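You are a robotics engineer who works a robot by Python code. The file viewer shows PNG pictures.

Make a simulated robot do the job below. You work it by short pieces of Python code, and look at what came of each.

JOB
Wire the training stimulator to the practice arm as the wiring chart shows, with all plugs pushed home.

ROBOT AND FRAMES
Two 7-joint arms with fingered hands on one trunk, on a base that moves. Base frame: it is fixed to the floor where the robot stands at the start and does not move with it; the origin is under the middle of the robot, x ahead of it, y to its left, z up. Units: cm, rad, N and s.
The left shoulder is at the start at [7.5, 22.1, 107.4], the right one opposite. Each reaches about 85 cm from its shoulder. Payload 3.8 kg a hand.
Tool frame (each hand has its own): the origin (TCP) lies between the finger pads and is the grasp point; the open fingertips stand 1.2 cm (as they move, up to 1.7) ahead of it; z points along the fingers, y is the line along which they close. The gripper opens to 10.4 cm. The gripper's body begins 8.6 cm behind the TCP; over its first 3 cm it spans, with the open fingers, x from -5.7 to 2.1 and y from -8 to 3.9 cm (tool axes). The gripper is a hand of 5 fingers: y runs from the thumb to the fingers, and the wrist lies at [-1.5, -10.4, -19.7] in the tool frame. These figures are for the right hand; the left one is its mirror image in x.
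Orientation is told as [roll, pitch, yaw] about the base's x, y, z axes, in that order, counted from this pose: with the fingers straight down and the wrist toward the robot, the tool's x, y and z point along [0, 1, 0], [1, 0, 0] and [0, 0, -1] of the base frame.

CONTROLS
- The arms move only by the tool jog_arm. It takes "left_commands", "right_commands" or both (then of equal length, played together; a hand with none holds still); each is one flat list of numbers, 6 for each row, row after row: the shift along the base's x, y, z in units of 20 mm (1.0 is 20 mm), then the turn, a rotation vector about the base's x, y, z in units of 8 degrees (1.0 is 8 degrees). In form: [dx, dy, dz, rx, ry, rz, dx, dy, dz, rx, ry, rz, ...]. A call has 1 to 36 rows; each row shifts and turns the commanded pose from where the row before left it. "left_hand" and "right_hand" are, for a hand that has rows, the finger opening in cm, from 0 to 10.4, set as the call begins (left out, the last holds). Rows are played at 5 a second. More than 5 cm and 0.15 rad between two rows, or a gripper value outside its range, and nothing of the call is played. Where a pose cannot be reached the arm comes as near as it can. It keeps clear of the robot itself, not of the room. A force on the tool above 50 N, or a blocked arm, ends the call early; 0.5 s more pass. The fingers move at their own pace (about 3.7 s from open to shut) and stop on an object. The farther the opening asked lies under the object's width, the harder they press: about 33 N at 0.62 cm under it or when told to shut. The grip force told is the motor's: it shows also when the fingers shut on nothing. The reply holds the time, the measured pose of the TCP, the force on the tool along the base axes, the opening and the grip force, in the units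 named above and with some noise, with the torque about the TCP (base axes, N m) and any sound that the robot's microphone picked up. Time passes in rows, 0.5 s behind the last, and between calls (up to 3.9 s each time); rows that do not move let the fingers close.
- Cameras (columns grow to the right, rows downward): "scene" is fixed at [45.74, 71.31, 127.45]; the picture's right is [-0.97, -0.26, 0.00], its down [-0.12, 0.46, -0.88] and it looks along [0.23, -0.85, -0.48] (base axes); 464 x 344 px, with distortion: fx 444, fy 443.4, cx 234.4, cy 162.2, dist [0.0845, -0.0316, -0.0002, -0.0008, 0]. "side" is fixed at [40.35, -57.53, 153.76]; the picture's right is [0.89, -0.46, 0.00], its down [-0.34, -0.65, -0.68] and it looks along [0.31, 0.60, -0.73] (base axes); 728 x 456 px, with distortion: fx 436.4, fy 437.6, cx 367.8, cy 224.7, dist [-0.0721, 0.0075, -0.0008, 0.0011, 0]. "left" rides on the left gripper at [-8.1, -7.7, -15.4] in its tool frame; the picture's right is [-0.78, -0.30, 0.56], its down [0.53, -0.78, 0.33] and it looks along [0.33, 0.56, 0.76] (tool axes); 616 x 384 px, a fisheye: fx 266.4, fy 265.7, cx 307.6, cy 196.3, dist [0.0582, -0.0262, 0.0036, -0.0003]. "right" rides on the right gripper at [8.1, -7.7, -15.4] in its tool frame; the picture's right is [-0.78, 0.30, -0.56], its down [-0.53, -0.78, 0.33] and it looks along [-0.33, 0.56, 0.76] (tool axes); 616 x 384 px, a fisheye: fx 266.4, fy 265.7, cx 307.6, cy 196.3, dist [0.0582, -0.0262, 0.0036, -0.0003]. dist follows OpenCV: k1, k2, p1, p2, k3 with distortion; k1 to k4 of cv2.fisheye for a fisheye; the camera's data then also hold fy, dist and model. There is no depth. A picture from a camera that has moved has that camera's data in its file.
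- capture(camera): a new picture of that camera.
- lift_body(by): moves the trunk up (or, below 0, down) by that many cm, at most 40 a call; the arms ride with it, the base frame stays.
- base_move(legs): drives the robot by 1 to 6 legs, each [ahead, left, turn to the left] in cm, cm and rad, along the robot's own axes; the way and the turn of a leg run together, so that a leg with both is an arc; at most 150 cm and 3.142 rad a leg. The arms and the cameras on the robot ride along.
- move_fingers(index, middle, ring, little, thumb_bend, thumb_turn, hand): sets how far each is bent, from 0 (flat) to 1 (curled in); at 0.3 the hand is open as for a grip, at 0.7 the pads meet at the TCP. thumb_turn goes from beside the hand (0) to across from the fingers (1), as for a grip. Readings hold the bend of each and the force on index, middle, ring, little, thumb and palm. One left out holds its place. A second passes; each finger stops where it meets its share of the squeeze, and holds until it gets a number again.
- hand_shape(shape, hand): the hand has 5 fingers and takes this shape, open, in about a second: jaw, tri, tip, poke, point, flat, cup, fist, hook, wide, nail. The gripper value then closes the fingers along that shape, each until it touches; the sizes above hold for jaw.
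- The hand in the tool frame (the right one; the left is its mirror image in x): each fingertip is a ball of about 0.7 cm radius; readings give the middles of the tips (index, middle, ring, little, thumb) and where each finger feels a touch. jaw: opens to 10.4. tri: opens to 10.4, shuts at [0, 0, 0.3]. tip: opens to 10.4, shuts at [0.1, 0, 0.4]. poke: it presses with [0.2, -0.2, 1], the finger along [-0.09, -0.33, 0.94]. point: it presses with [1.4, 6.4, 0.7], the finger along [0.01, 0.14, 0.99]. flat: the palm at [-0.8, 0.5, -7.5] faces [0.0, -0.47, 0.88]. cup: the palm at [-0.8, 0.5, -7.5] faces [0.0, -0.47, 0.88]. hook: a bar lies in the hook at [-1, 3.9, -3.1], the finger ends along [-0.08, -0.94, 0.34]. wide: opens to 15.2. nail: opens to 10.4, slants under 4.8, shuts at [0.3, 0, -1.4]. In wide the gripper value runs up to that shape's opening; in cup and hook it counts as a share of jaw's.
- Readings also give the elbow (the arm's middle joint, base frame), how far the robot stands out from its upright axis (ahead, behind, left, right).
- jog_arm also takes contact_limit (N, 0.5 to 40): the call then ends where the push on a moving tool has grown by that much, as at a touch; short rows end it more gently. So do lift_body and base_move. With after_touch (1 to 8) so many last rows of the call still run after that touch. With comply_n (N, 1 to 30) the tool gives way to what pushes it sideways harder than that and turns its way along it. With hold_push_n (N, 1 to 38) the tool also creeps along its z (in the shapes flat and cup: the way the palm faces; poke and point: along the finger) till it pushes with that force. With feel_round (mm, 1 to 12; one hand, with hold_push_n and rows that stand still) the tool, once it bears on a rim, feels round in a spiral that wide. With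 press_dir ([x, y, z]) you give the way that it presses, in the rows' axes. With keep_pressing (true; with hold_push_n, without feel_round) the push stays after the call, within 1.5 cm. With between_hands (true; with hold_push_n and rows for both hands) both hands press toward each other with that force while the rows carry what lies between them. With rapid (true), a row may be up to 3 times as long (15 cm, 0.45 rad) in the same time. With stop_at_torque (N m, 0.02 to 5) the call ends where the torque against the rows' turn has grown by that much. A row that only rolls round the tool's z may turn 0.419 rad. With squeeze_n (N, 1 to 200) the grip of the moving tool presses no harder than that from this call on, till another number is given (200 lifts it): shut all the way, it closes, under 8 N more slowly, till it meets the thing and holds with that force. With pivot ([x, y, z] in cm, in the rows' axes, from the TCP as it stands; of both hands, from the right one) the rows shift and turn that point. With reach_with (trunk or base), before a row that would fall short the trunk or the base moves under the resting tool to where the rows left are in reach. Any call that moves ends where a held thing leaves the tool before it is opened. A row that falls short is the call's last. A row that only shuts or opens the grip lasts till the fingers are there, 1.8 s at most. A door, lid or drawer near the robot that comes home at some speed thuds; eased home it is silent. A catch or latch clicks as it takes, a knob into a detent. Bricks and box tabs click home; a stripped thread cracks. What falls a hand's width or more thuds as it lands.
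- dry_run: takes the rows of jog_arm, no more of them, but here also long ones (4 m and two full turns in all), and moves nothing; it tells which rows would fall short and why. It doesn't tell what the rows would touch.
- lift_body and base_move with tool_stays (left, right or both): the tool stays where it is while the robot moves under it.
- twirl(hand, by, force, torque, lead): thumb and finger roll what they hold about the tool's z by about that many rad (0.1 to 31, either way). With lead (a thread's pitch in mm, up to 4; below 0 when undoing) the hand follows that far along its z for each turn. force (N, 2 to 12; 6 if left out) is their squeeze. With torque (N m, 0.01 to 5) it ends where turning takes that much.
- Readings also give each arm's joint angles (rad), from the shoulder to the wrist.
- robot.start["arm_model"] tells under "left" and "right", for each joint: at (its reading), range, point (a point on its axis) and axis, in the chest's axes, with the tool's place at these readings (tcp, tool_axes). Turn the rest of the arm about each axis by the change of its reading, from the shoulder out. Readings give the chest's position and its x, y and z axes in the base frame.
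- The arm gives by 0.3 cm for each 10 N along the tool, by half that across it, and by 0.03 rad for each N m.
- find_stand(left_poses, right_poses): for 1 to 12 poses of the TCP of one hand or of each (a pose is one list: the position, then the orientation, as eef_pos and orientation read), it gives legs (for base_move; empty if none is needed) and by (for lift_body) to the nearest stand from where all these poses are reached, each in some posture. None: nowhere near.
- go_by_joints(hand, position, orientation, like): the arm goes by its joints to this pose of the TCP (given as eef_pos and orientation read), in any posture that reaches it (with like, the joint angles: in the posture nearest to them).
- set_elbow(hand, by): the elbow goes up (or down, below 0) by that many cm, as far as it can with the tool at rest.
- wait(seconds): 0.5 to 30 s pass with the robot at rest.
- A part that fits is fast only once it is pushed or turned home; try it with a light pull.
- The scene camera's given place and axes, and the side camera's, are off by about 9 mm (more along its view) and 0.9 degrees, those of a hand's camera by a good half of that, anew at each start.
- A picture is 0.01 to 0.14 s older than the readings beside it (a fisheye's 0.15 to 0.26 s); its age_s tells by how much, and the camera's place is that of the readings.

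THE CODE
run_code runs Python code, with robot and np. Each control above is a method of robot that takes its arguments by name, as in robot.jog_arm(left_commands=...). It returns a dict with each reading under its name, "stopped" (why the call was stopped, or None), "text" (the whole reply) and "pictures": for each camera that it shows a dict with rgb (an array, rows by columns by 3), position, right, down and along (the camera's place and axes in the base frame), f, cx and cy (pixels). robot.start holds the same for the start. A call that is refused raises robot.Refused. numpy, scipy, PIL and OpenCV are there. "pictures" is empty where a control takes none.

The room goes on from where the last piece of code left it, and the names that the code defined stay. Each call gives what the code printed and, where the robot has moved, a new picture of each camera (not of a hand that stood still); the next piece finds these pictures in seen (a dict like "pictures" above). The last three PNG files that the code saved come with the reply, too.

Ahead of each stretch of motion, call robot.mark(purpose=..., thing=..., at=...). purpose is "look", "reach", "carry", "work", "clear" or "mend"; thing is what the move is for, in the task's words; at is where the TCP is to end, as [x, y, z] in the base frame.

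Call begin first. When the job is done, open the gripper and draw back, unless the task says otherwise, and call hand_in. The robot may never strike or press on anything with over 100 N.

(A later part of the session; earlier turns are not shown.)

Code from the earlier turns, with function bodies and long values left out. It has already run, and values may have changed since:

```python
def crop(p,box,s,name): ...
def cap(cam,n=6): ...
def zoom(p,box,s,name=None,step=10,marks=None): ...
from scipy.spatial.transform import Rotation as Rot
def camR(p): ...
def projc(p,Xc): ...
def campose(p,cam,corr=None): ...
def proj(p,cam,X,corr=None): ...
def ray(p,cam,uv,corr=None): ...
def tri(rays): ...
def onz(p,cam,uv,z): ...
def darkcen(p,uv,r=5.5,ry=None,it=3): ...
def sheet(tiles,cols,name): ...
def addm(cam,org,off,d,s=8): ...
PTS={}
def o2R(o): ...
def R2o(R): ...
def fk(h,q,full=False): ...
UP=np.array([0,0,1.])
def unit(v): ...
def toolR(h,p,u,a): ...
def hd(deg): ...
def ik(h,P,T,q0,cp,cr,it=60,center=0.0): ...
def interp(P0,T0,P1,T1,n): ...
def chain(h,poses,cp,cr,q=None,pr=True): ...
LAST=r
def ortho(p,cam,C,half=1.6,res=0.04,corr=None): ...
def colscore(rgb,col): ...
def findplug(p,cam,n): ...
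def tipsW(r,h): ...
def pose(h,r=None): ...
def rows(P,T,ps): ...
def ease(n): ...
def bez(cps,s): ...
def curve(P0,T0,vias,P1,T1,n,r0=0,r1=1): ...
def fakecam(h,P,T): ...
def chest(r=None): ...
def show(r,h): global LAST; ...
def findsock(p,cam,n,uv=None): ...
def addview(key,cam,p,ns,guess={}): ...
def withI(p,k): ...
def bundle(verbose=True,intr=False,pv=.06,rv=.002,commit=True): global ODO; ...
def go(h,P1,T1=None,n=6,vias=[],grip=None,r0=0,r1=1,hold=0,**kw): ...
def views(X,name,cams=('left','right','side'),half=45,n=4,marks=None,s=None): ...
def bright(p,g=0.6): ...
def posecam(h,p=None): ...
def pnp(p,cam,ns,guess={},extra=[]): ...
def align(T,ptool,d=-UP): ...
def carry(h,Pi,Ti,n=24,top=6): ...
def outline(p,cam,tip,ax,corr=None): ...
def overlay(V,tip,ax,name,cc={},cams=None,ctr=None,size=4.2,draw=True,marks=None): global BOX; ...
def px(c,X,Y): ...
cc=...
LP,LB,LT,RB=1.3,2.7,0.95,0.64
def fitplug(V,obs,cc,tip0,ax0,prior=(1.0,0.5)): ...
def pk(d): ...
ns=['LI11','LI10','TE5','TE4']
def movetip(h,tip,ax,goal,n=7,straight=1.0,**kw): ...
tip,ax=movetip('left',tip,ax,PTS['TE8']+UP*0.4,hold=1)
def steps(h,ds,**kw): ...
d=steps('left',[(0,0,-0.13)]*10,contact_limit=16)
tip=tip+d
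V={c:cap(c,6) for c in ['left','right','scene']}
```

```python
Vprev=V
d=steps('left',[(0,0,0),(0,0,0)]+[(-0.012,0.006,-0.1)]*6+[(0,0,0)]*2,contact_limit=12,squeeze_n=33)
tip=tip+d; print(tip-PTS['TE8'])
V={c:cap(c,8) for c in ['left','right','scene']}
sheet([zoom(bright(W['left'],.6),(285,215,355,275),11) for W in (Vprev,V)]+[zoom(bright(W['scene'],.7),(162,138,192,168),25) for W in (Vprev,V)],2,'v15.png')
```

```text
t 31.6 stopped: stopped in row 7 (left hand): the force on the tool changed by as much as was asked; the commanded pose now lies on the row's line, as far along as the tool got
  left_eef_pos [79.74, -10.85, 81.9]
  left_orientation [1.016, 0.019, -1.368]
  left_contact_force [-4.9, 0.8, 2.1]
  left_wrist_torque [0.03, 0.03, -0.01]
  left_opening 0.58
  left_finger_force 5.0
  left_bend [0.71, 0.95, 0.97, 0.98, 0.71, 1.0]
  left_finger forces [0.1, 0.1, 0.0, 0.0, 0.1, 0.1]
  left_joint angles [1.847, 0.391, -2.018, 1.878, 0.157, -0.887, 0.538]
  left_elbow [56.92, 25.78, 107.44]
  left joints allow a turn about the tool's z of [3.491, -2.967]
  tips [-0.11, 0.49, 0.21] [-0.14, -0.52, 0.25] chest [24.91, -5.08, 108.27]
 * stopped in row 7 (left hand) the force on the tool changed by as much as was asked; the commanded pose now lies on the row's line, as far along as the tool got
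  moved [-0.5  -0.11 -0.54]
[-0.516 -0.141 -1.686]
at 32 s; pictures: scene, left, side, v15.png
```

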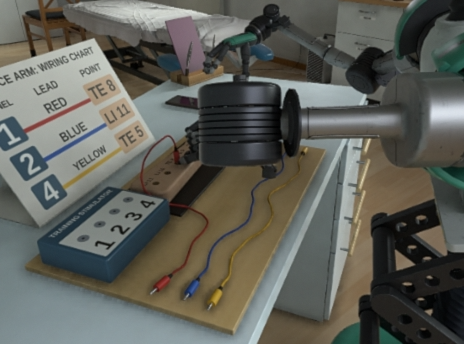

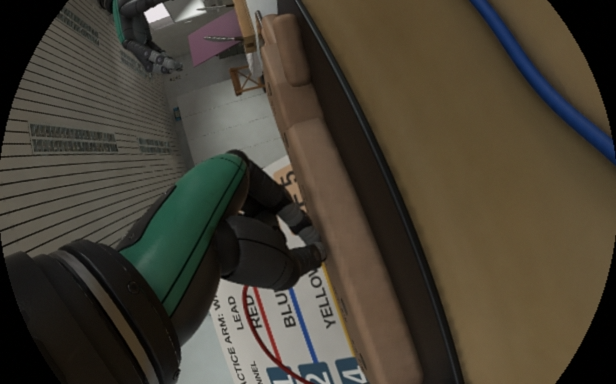

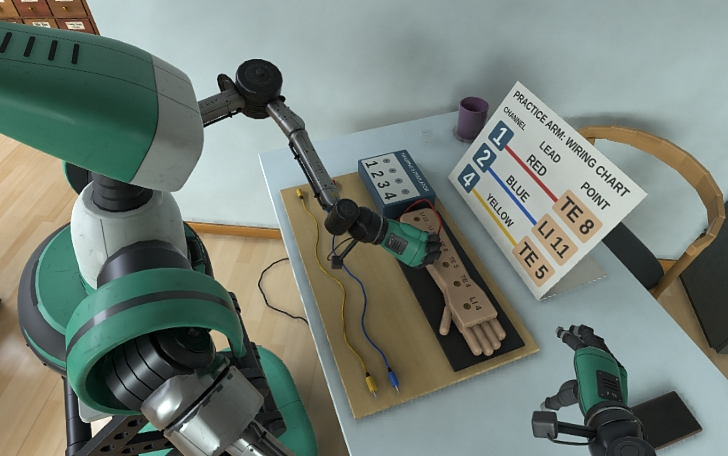

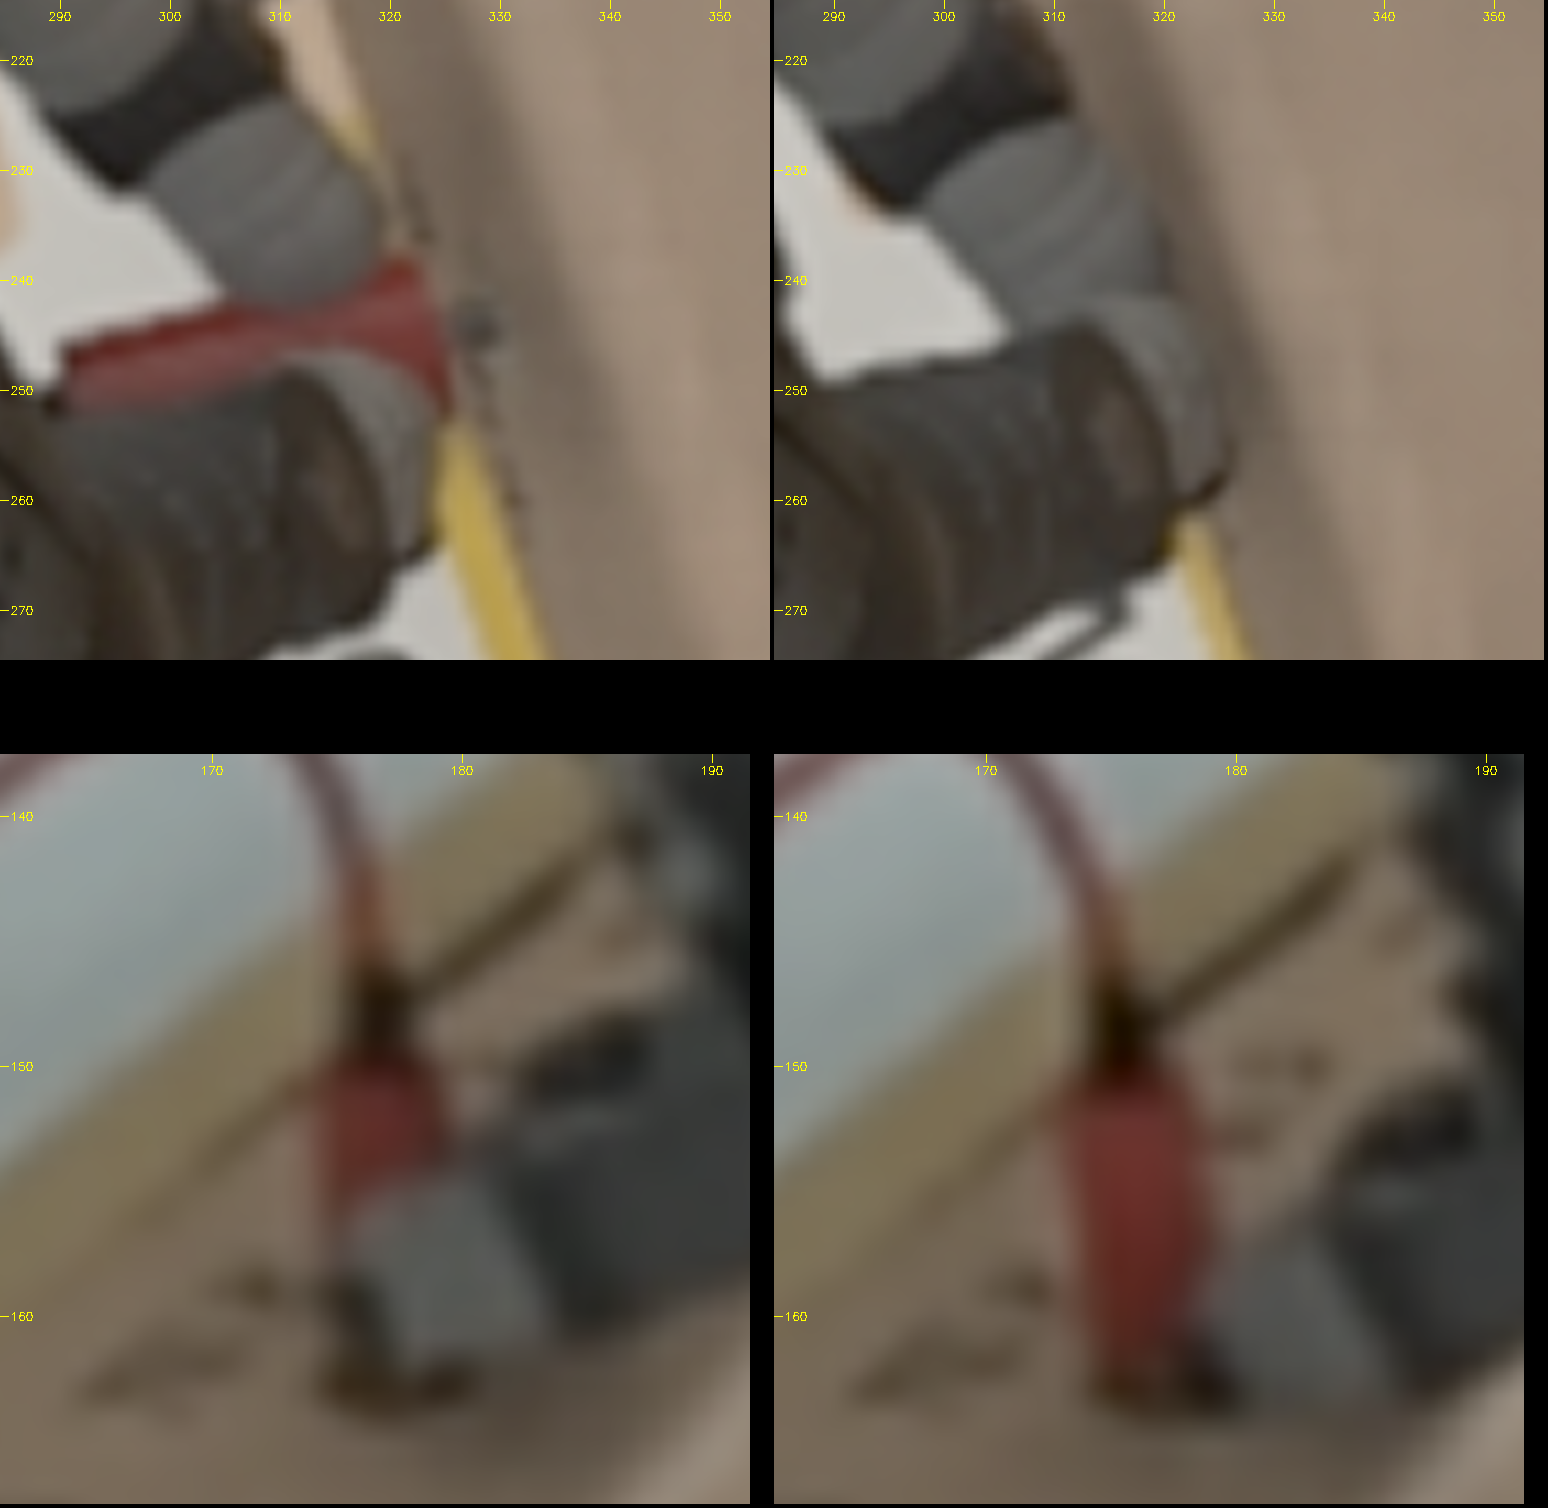

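```python
robot.mark(purpose='mend',thing='red lead plug in point TE 8',at=(pose('left')[0]+[-0.2,0,1.2]).tolist())
d=steps('left',[(-0.15,0,0.15),(-0.1,0,0.3),(0,0,0.4),(0,0,0.35),(0,0,0)],left_hand=2.6,squeeze_n=18)
V={c:cap(c,8) for c in ['left','right','scene']}
cc['right']=pnp(V['right'],'right',['TE5','TE4','LI4','bR'])
overlay(V,PTS['TE8']-UP*LP,-UP,'v16.png',cc,['left','right','scene'],marks=[PTS['TE8']])
zoom(bright(V['left'],.6),(275,205,365,285),13,'v17.png');
```

```text
t 32.8 stopped: None
  left_eef_pos [79.81, -10.94, 82.98]
  left_orientation [1.016, 0.019, -1.368]
  left_contact_force [0.3, 0.5, -0.2]
  left_wrist_torque [-0.01, 0.02, 0.0]
  left_opening 2.6
  left_finger_force 0.1
  left_bend [0.6, 0.93, 0.95, 0.96, 0.61, 1.0]
  left_finger forces [0.0, 0.0, 0.0, 0.0, 0.0, 0.0]
  left_joint angles [1.869, 0.396, -2.005, 1.894, 0.19, -0.894, 0.518]
  left_elbow [56.9, 25.62, 108.09]
  left joints allow a turn about the tool's z of [3.491, -2.793]
  tips [0.02, 1.98, 0.41] [-0.09, -2.16, 0.27] chest [25.08, -5.15, 108.31]
  moved [ 0.07 -0.09  1.08]
pre-res [[0.0, 0.3], [-0.1, 0.3], [-0.1, 0.5], [-1.1, 0.8]]
shift world [-0.114 -0.146  0.109] [-0.053  0.051 -0.099] post [[0.1, 0.0], [-0.1, -0.0], [0.0, -0.0], [-0.0, 0.0]]
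at 33 s; pictures: scene, left, side, v16.png, v17.png
```

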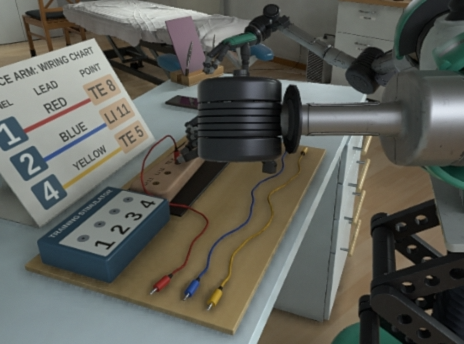

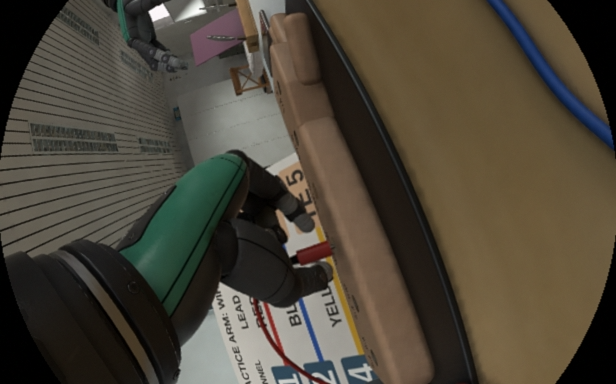

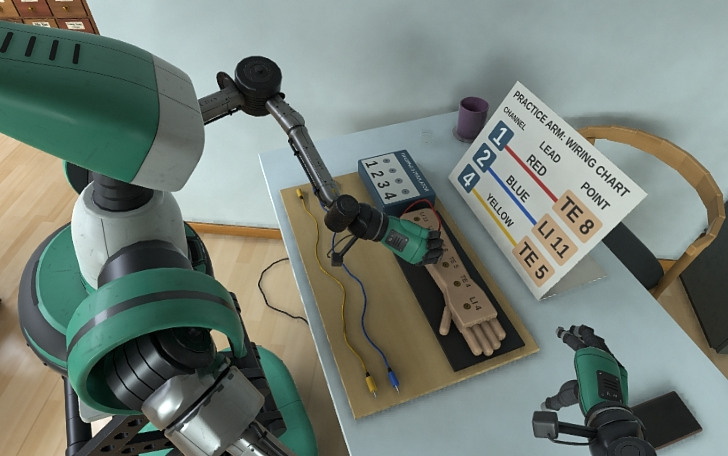

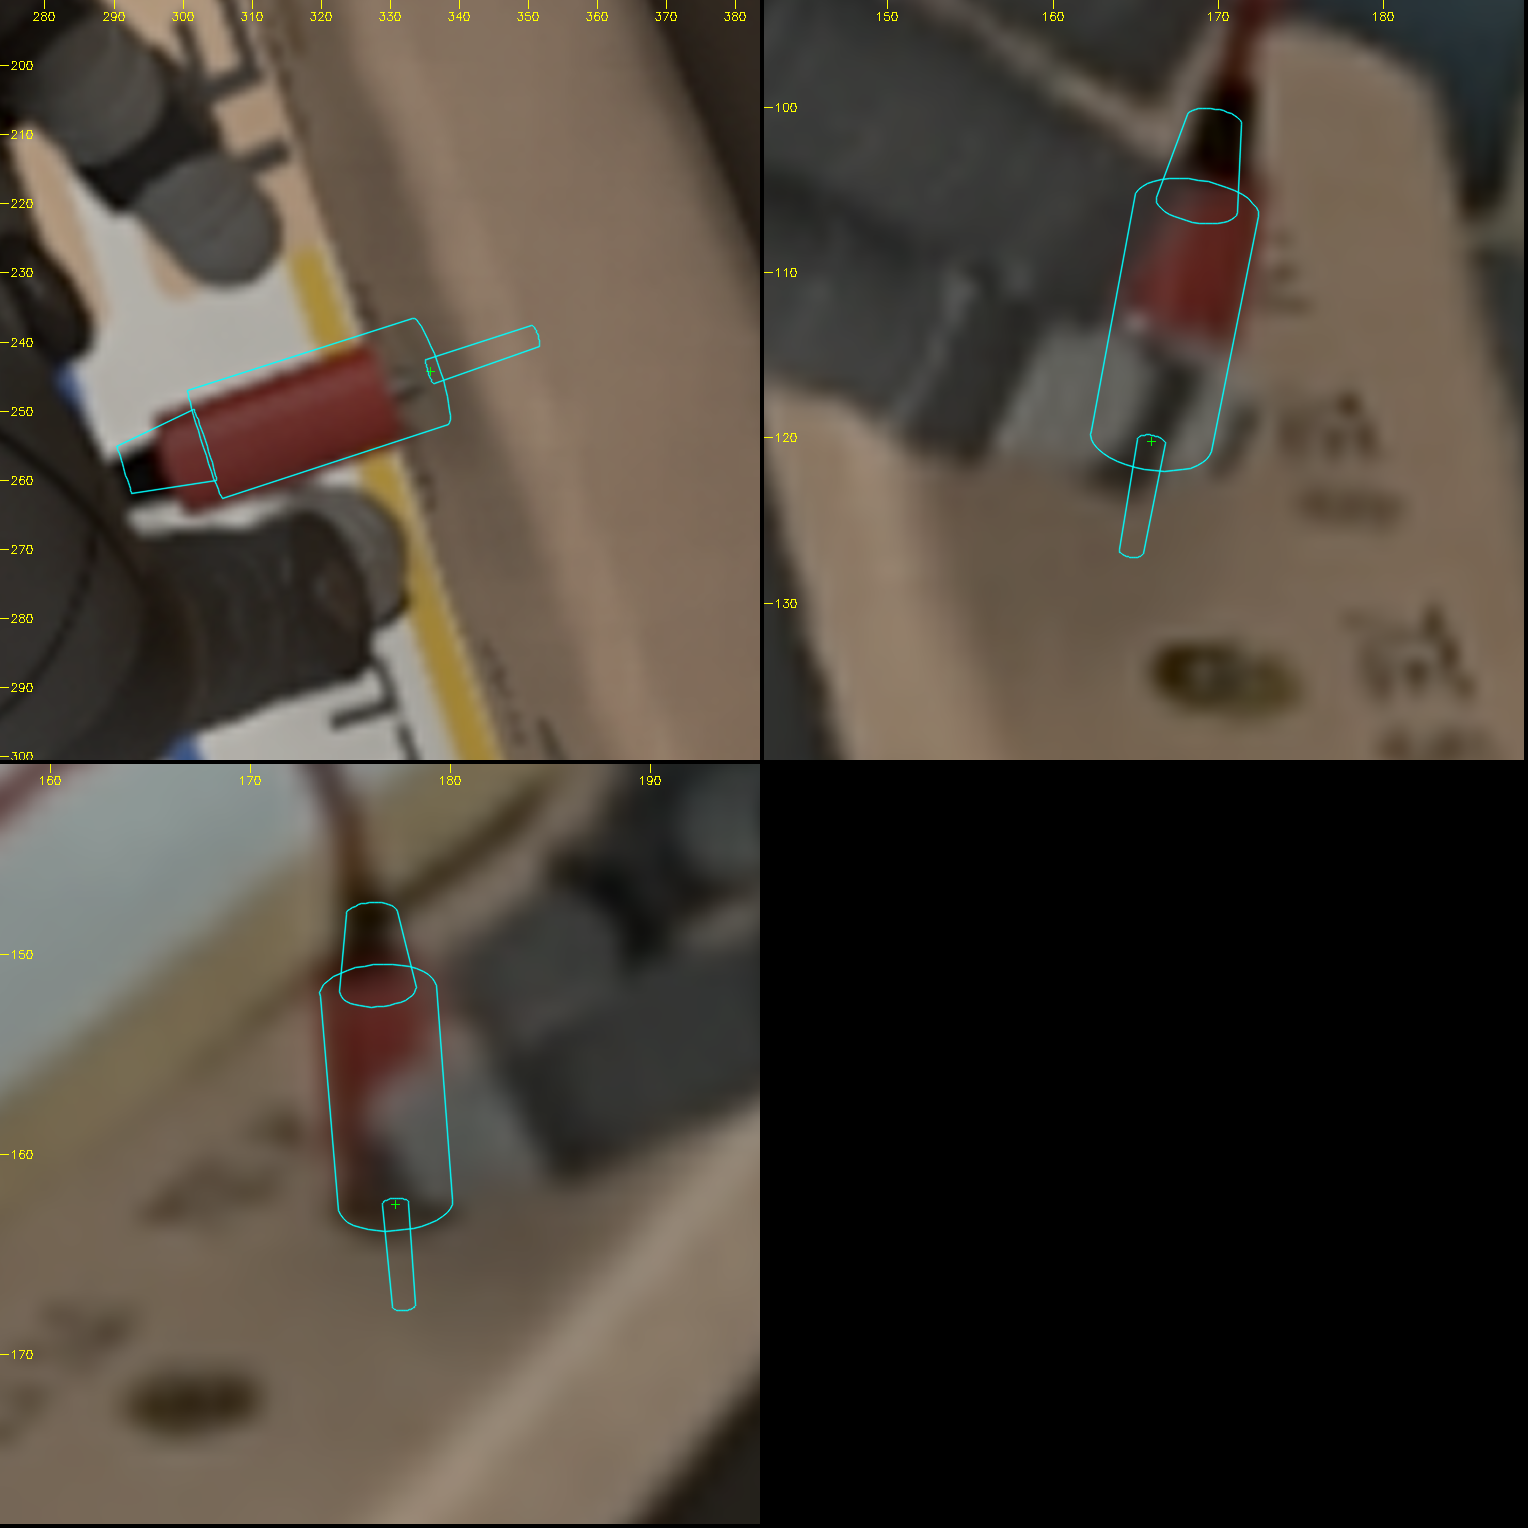

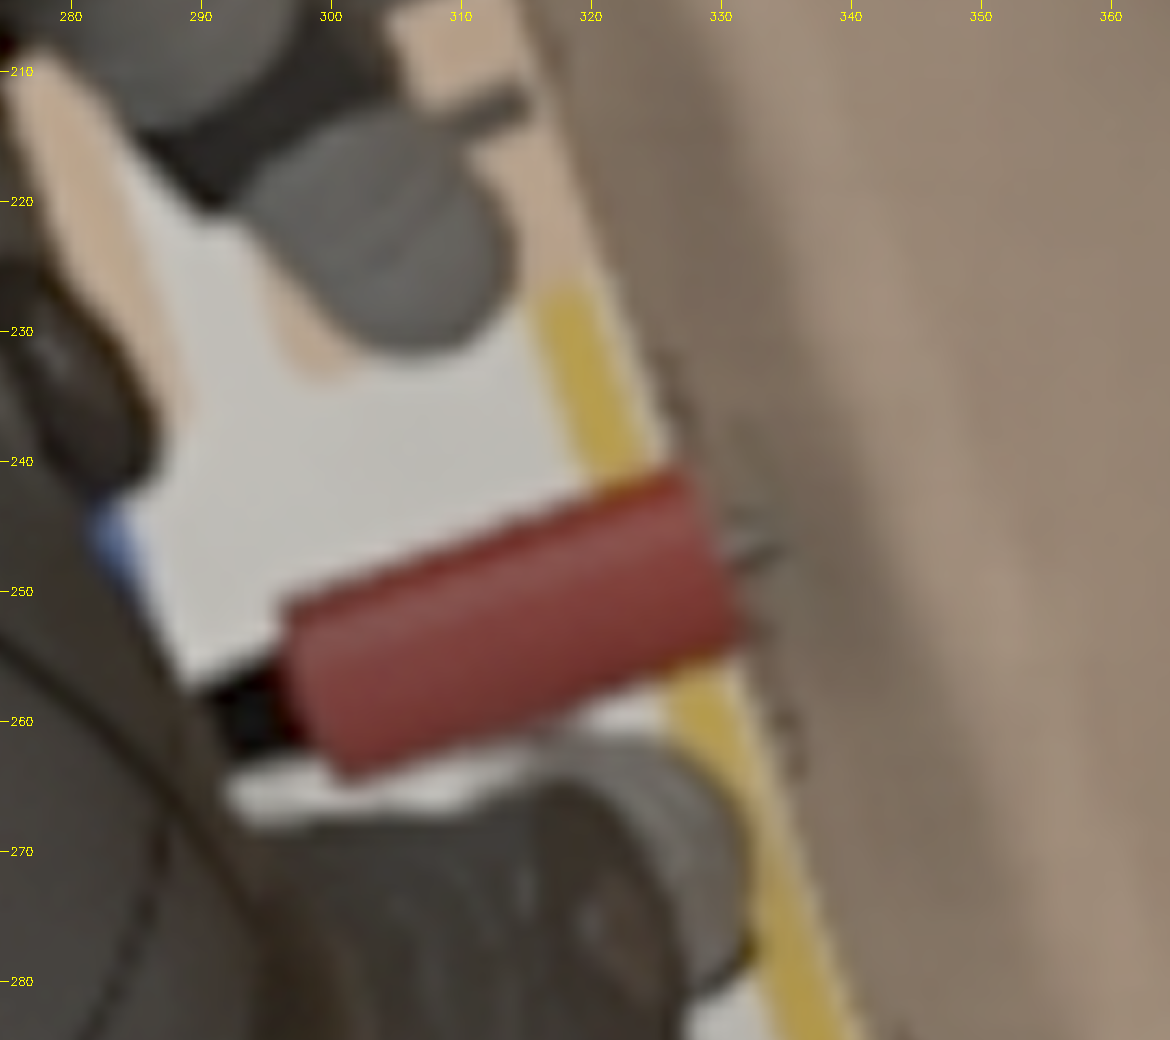

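```python
LOG=[]
def show(r,h):
    global LAST
    LAST=r; LOG.append(r)
    print('t',r.get('time'),'stopped:',r['stopped'])
    print('  pos',r[h+'_eef_pos'],r[h+'_orientation'],'F',r[h+'_contact_force'],'meanF',r.get(h+'_mean force'),'tq',r[h+'_wrist_torque'])
    print('  open',r[h+'_opening'],'grip',r[h+'_finger_force'],r[h+'_finger forces'],'touch',r.get(h+'_touch'),'tips',r[h+'_fingertips'][0],r[h+'_fingertips'][4],'elbow',r[h+'_elbow'])
    for ln in r['text'].split('\n'):
        if not ln.startswith(('time','left_','right_','trunk travel','robot x','stands out','chest','left joints','right joints','stopped in')): print(' *',ln)
T=pose('left')[1]
go('left',[80.52,-10.66,83.4],T,4,grip=2.0,hold=1)
V={c:cap(c,8) for c in ['left','right','scene']}
overlay(V,PTS['TE8']-UP*0.9,-UP,'v18.png',cc,['left','right','scene'],marks=tipsW(LAST,'left')[[0,4]]+[.26,.18,-.25])
```

```text
t 34.3 stopped: None
  pos [80.48, -10.55, 83.46] [1.016, 0.019, -1.368] F [-0.6, -0.2, 0.1] meanF None tq [-0.03, -0.03, 0.01]
  open 1.94 grip 0.1 [0.0, 0.0, 0.0, 0.0, 0.0, 0.0] touch None tips [0.07, 1.76, 0.35] [0.01, -1.89, 0.32] elbow [56.88, 25.84, 108.41]
  err [-0.04  0.11  0.06] [0. 0. 0.] pinch [ 80.749 -10.46   83.251]
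at 34 s; pictures: scene, left, side, v18.png
```

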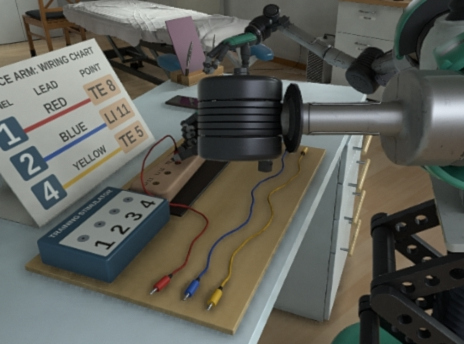

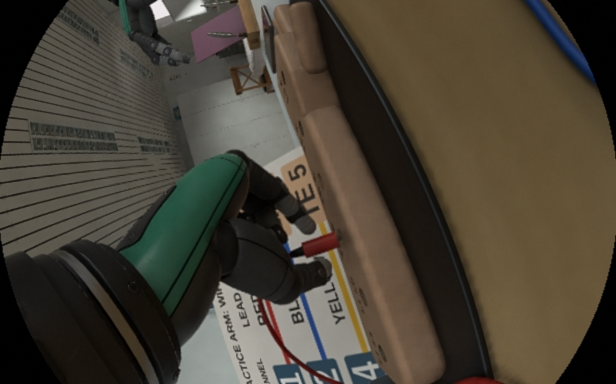

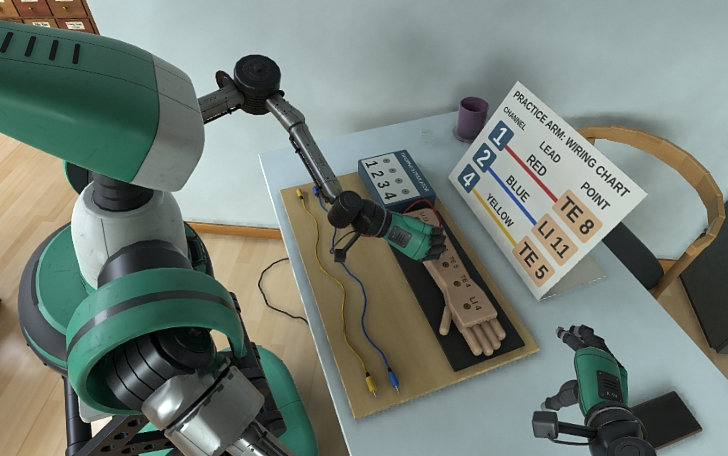

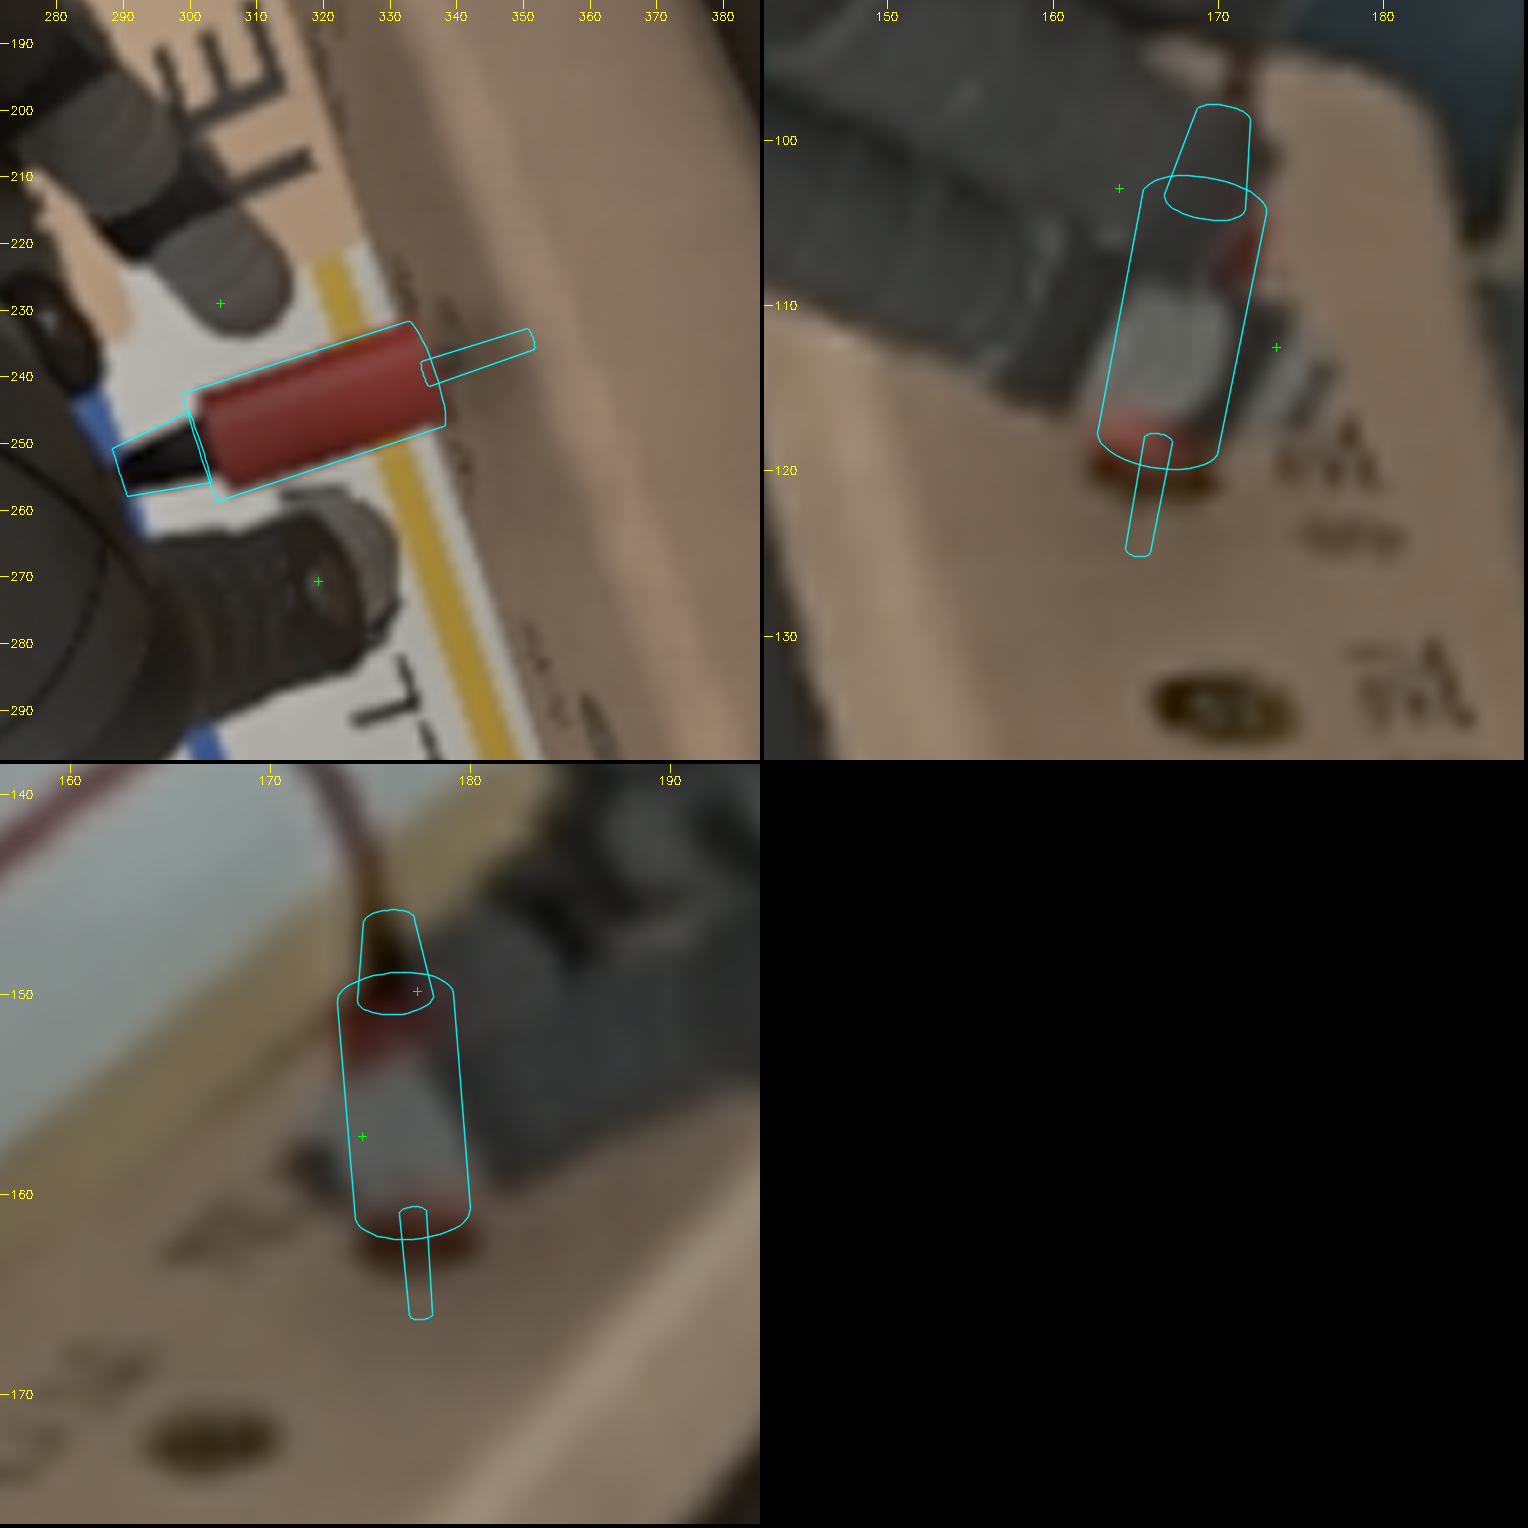

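```python
LB,RB=2.6,0.6
d=steps('left',[(0,0,0)]*6,left_hand=0,squeeze_n=20)
def seat(h='left',n=6):
    return zoom(bright(cap(h,n),.6),(280,212,355,277) if h=='left' else (262,222,337,287),10)
HIST=[seat()]; sheet(HIST,2,'v19.png')
```

```text
t 36.4 stopped: None
  pos [80.53, -10.75, 83.38] [1.016, 0.019, -1.368] F [-1.5, -0.9, 2.0] meanF [-0.52, -0.23, 0.3] tq [-0.01, -0.01, 0.01]
  open 0.34 grip 9.0 [8.9, 0.1, 0.0, 0.1, 7.3, 0.0] touch [[-0.15, 0.55, 0.61], None, None, None, [0.11, -0.6, 0.57]] tips [-0.2, 0.99, 0.47] [0.04, -1.08, 0.32] elbow [56.88, 25.84, 108.41]
  moved [ 0.05 -0.2  -0.08]
at 36 s; pictures: scene, left, side, v19.png
```

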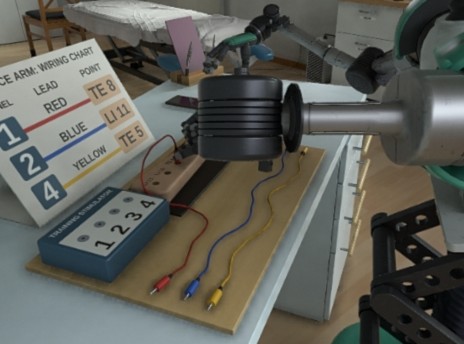

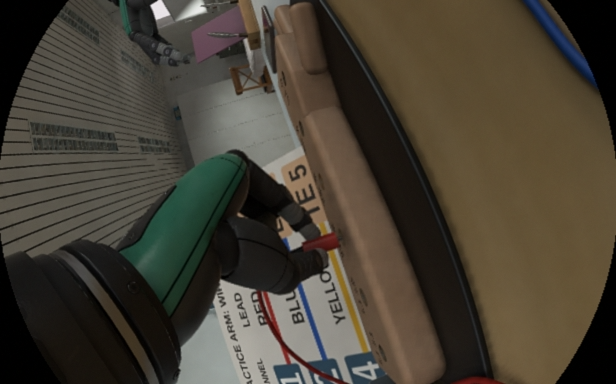

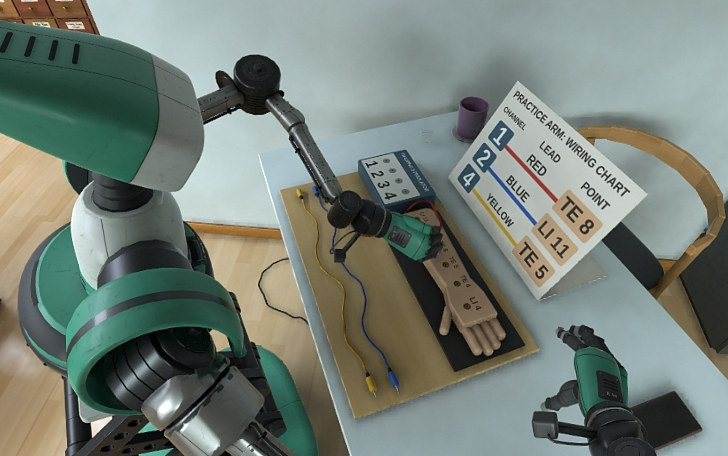

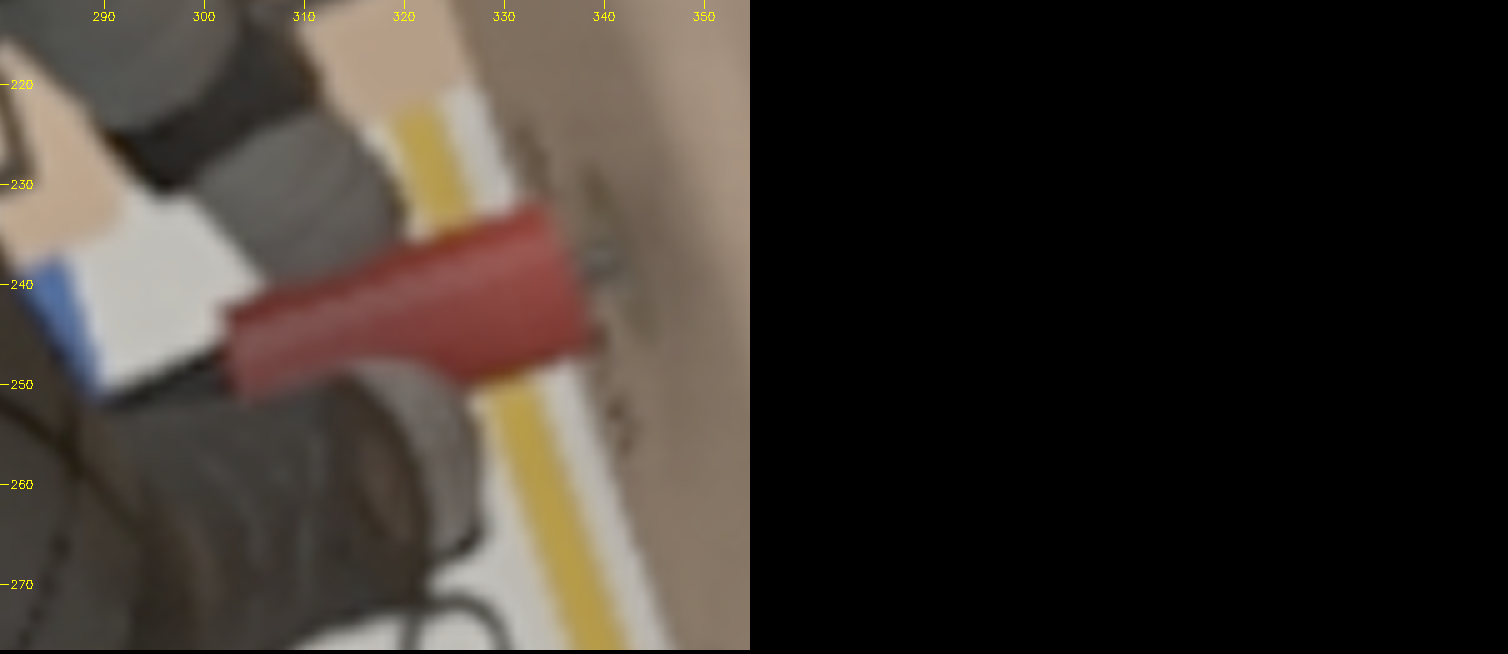

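```python
robot.mark(purpose='work',thing='red lead plug into point TE 8',at=(pose('left')[0]-UP*0.6).tolist())
d=steps('left',[(-0.02,0,-0.14)]*5+[(0,0,0)]*3,contact_limit=16)
HIST.append(seat()); F=np.array(LAST.get('left_mean force') or LAST['left_contact_force'])
d=steps('left',[(np.clip(F[0]/40,-.15,.15)/4-.01,np.clip(F[1]/40,-.15,.15)/4,-0.12)]*4+[(0,0,0)]*3,contact_limit=12)
HIST.append(seat()); sheet(HIST,2,'v20.png')
```

```text
t 38.2 stopped: None
  pos [80.35, -10.66, 83.3] [1.023, 0.014, -1.368] F [0.1, -1.3, 9.2] meanF [-0.6, -1.04, 9.44] tq [-0.09, -0.03, -0.01]
  open 0.41 grip 19.7 [18.9, 0.0, 0.0, 0.0, 17.3, 0.0] touch [[-0.12, 0.64, 0.54], None, None, None, [0.25, -0.42, 0.4]] tips [-0.1, 0.99, 0.42] [0.06, -0.97, 0.35] elbow [56.87, 25.92, 107.74]
  moved [-0.18  0.09 -0.08]
t 39.8 stopped: None
  pos [80.33, -10.71, 82.77] [1.026, 0.014, -1.366] F [-0.2, 0.4, 11.9] meanF [-0.77, 0.52, 11.59] tq [-0.03, -0.07, 0.03]
  open 0.38 grip 20.3 [17.7, 0.0, 0.0, 0.0, 17.9, 0.0] touch [[-0.09, 0.62, 0.57], None, None, None, [0.2, -0.63, 0.49]] tips [-0.16, 0.93, 0.39] [0.06, -0.97, 0.35] elbow [57.06, 25.73, 107.63]
 * heard: snap
  moved [-0.02 -0.05 -0.53]
at 40 s; pictures: scene, left, side, v20.png
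```

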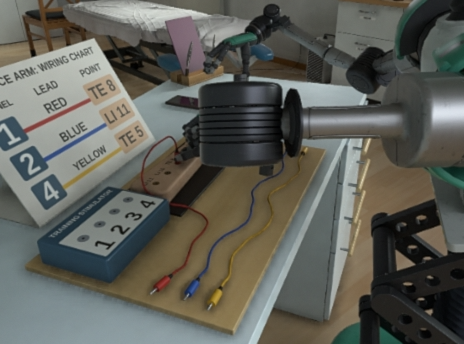

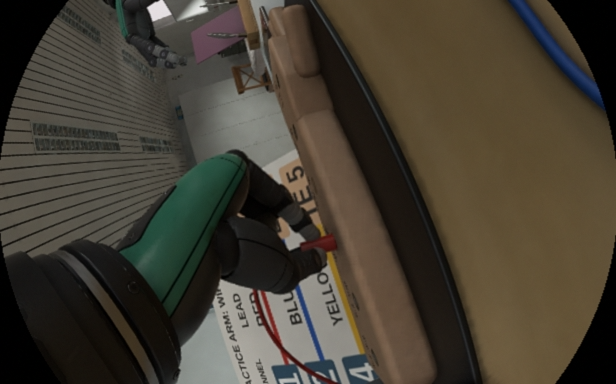

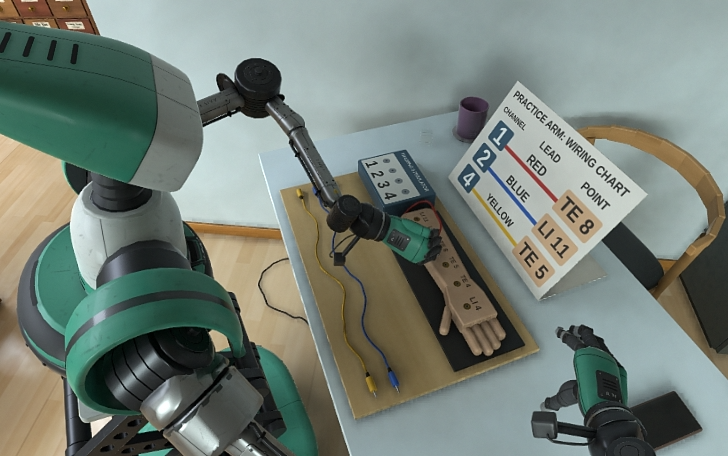

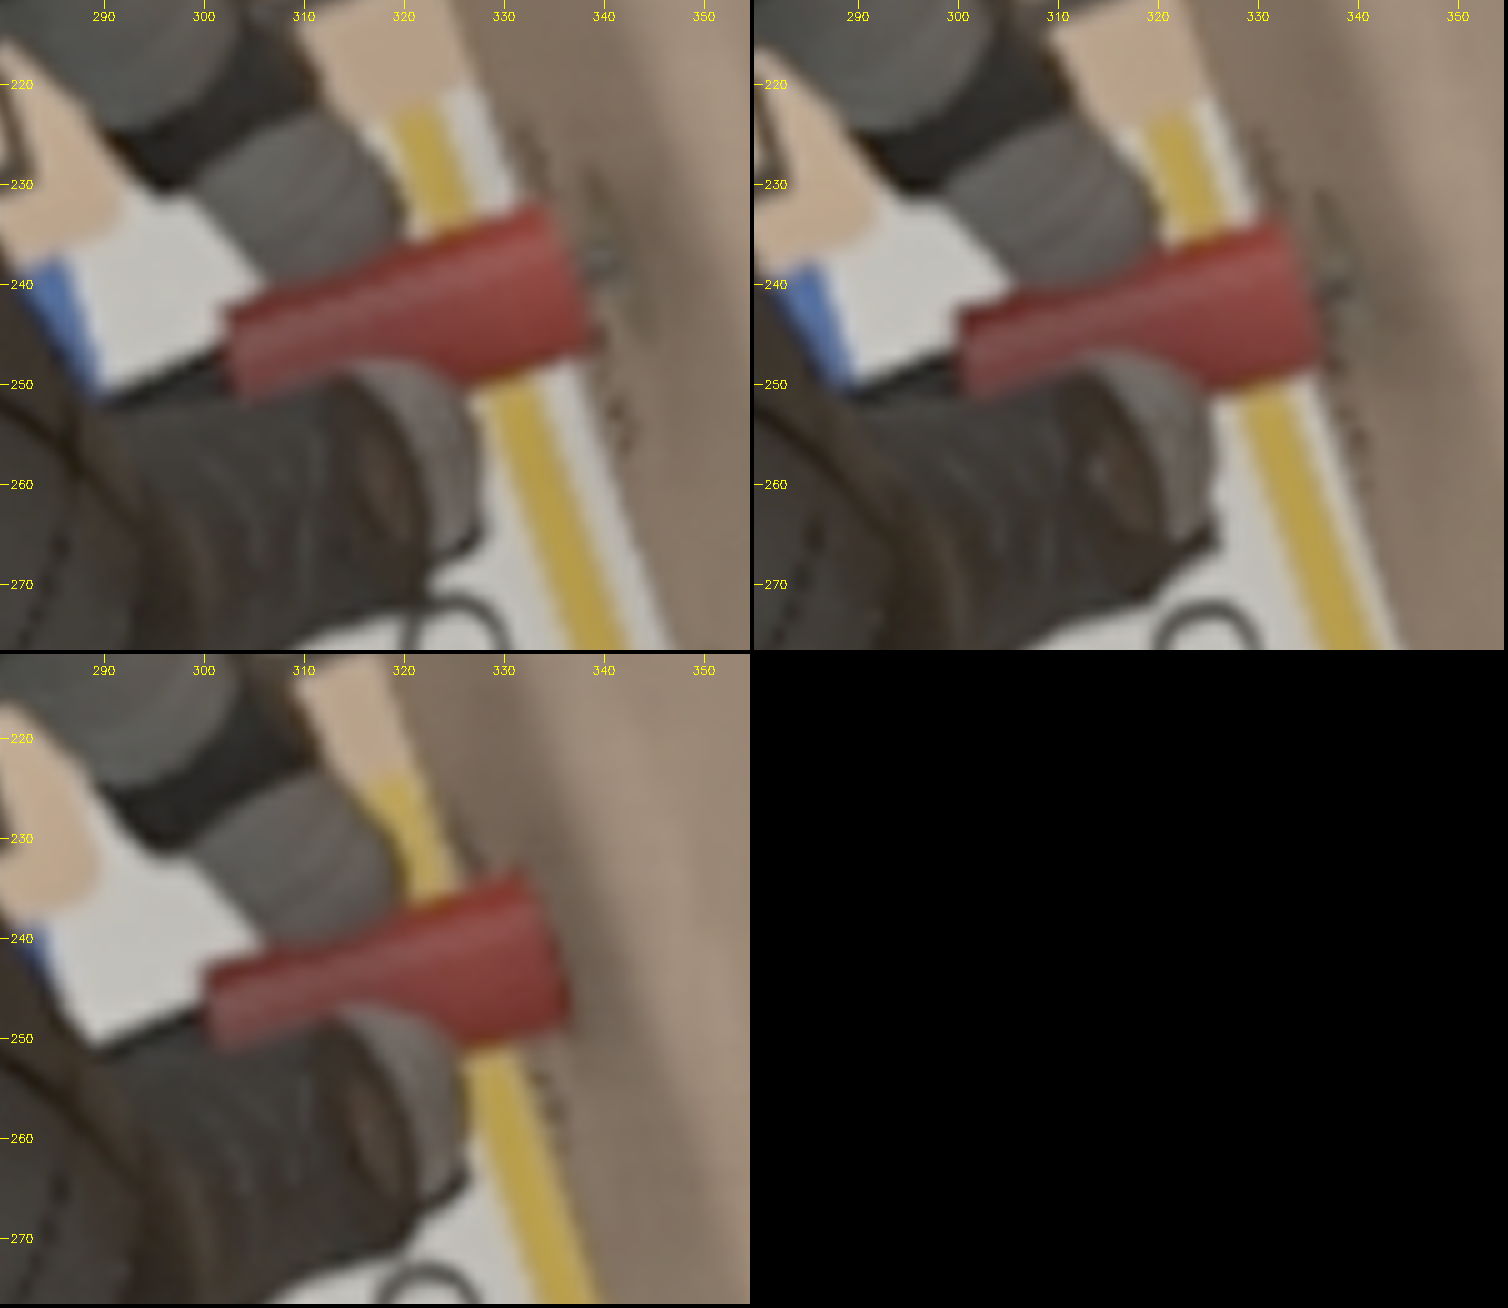

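```python
d=steps('left',[(0.025,0,0.2)]*5+[(0,0,0)]*3)
HIST=[HIST[-1],seat()]; sheet(HIST,2,'v21.png')
```

```text
t 42.1 stopped: None
  pos [80.35, -10.64, 83.08] [1.014, 0.02, -1.367] F [0.5, -0.6, 0.1] meanF [-0.34, 0.74, 0.01] tq [0.04, 0.03, 0.03]
  open 0.47 grip 10.0 [7.5, 0.0, 0.0, 0.0, 7.1, 0.0] touch [[-0.05, 0.52, 0.48], None, None, None, [-0.21, -0.6, 0.47]] tips [-0.1, 0.85, 0.34] [-0.29, -1.02, 0.29] elbow [57.07, 25.52, 108.29]
  moved [0.02 0.07 0.31]
at 42 s; pictures: scene, left, side, v21.png
```

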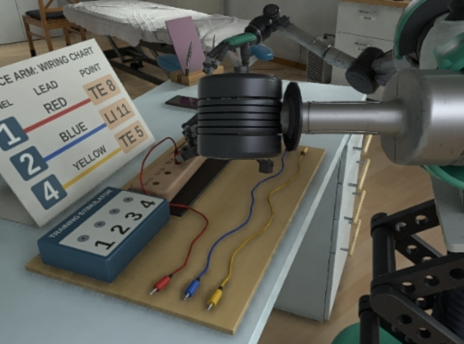

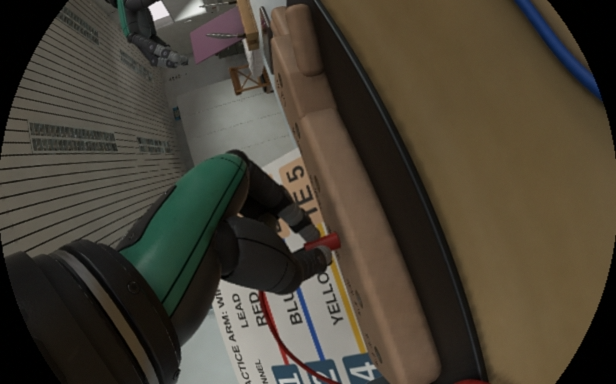

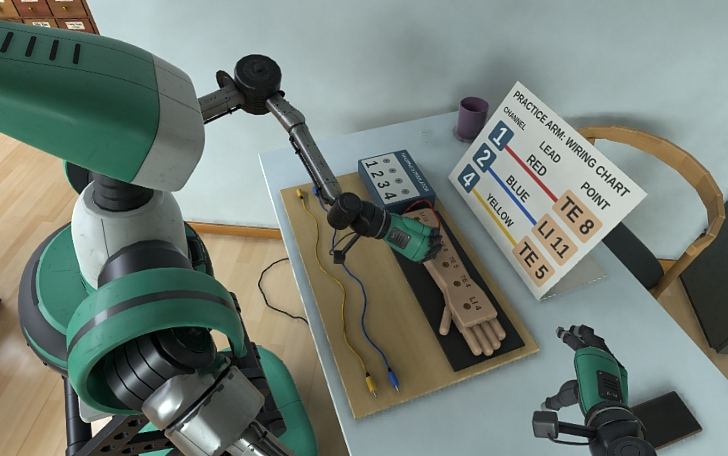

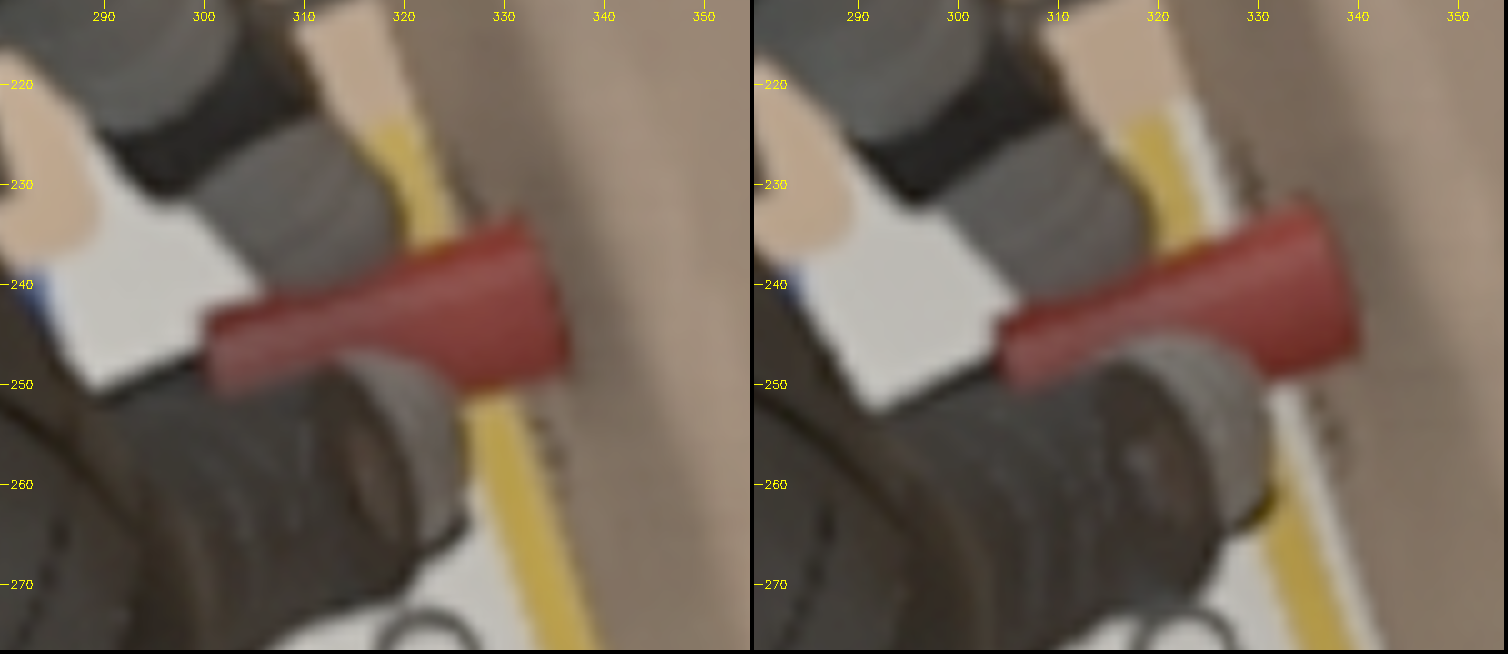

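```python
d=steps('left',[(0.005,0,0.11)]*3+[(0,0,0)]*2,contact_limit=3)
HIST=[HIST[-1],seat()]; sheet(HIST,2,'v22.png')
```

```text
t 43.6 stopped: None
  pos [80.39, -10.53, 83.34] [1.011, 0.02, -1.369] F [-1.2, -1.5, -2.0] meanF [-0.58, -1.12, -0.63] tq [-0.05, 0.04, 0.01]
  open 0.48 grip 20.5 [15.6, 0.0, 0.0, 0.1, 14.2, 0.0] touch [[-0.12, 0.5, 0.5], None, None, None, [-0.2, -0.54, 0.48]] tips [-0.21, 0.9, 0.36] [-0.22, -0.91, 0.34] elbow [56.79, 25.69, 108.5]
  moved [0.04 0.11 0.26]
at 44 s; pictures: scene, side, v22.png
```

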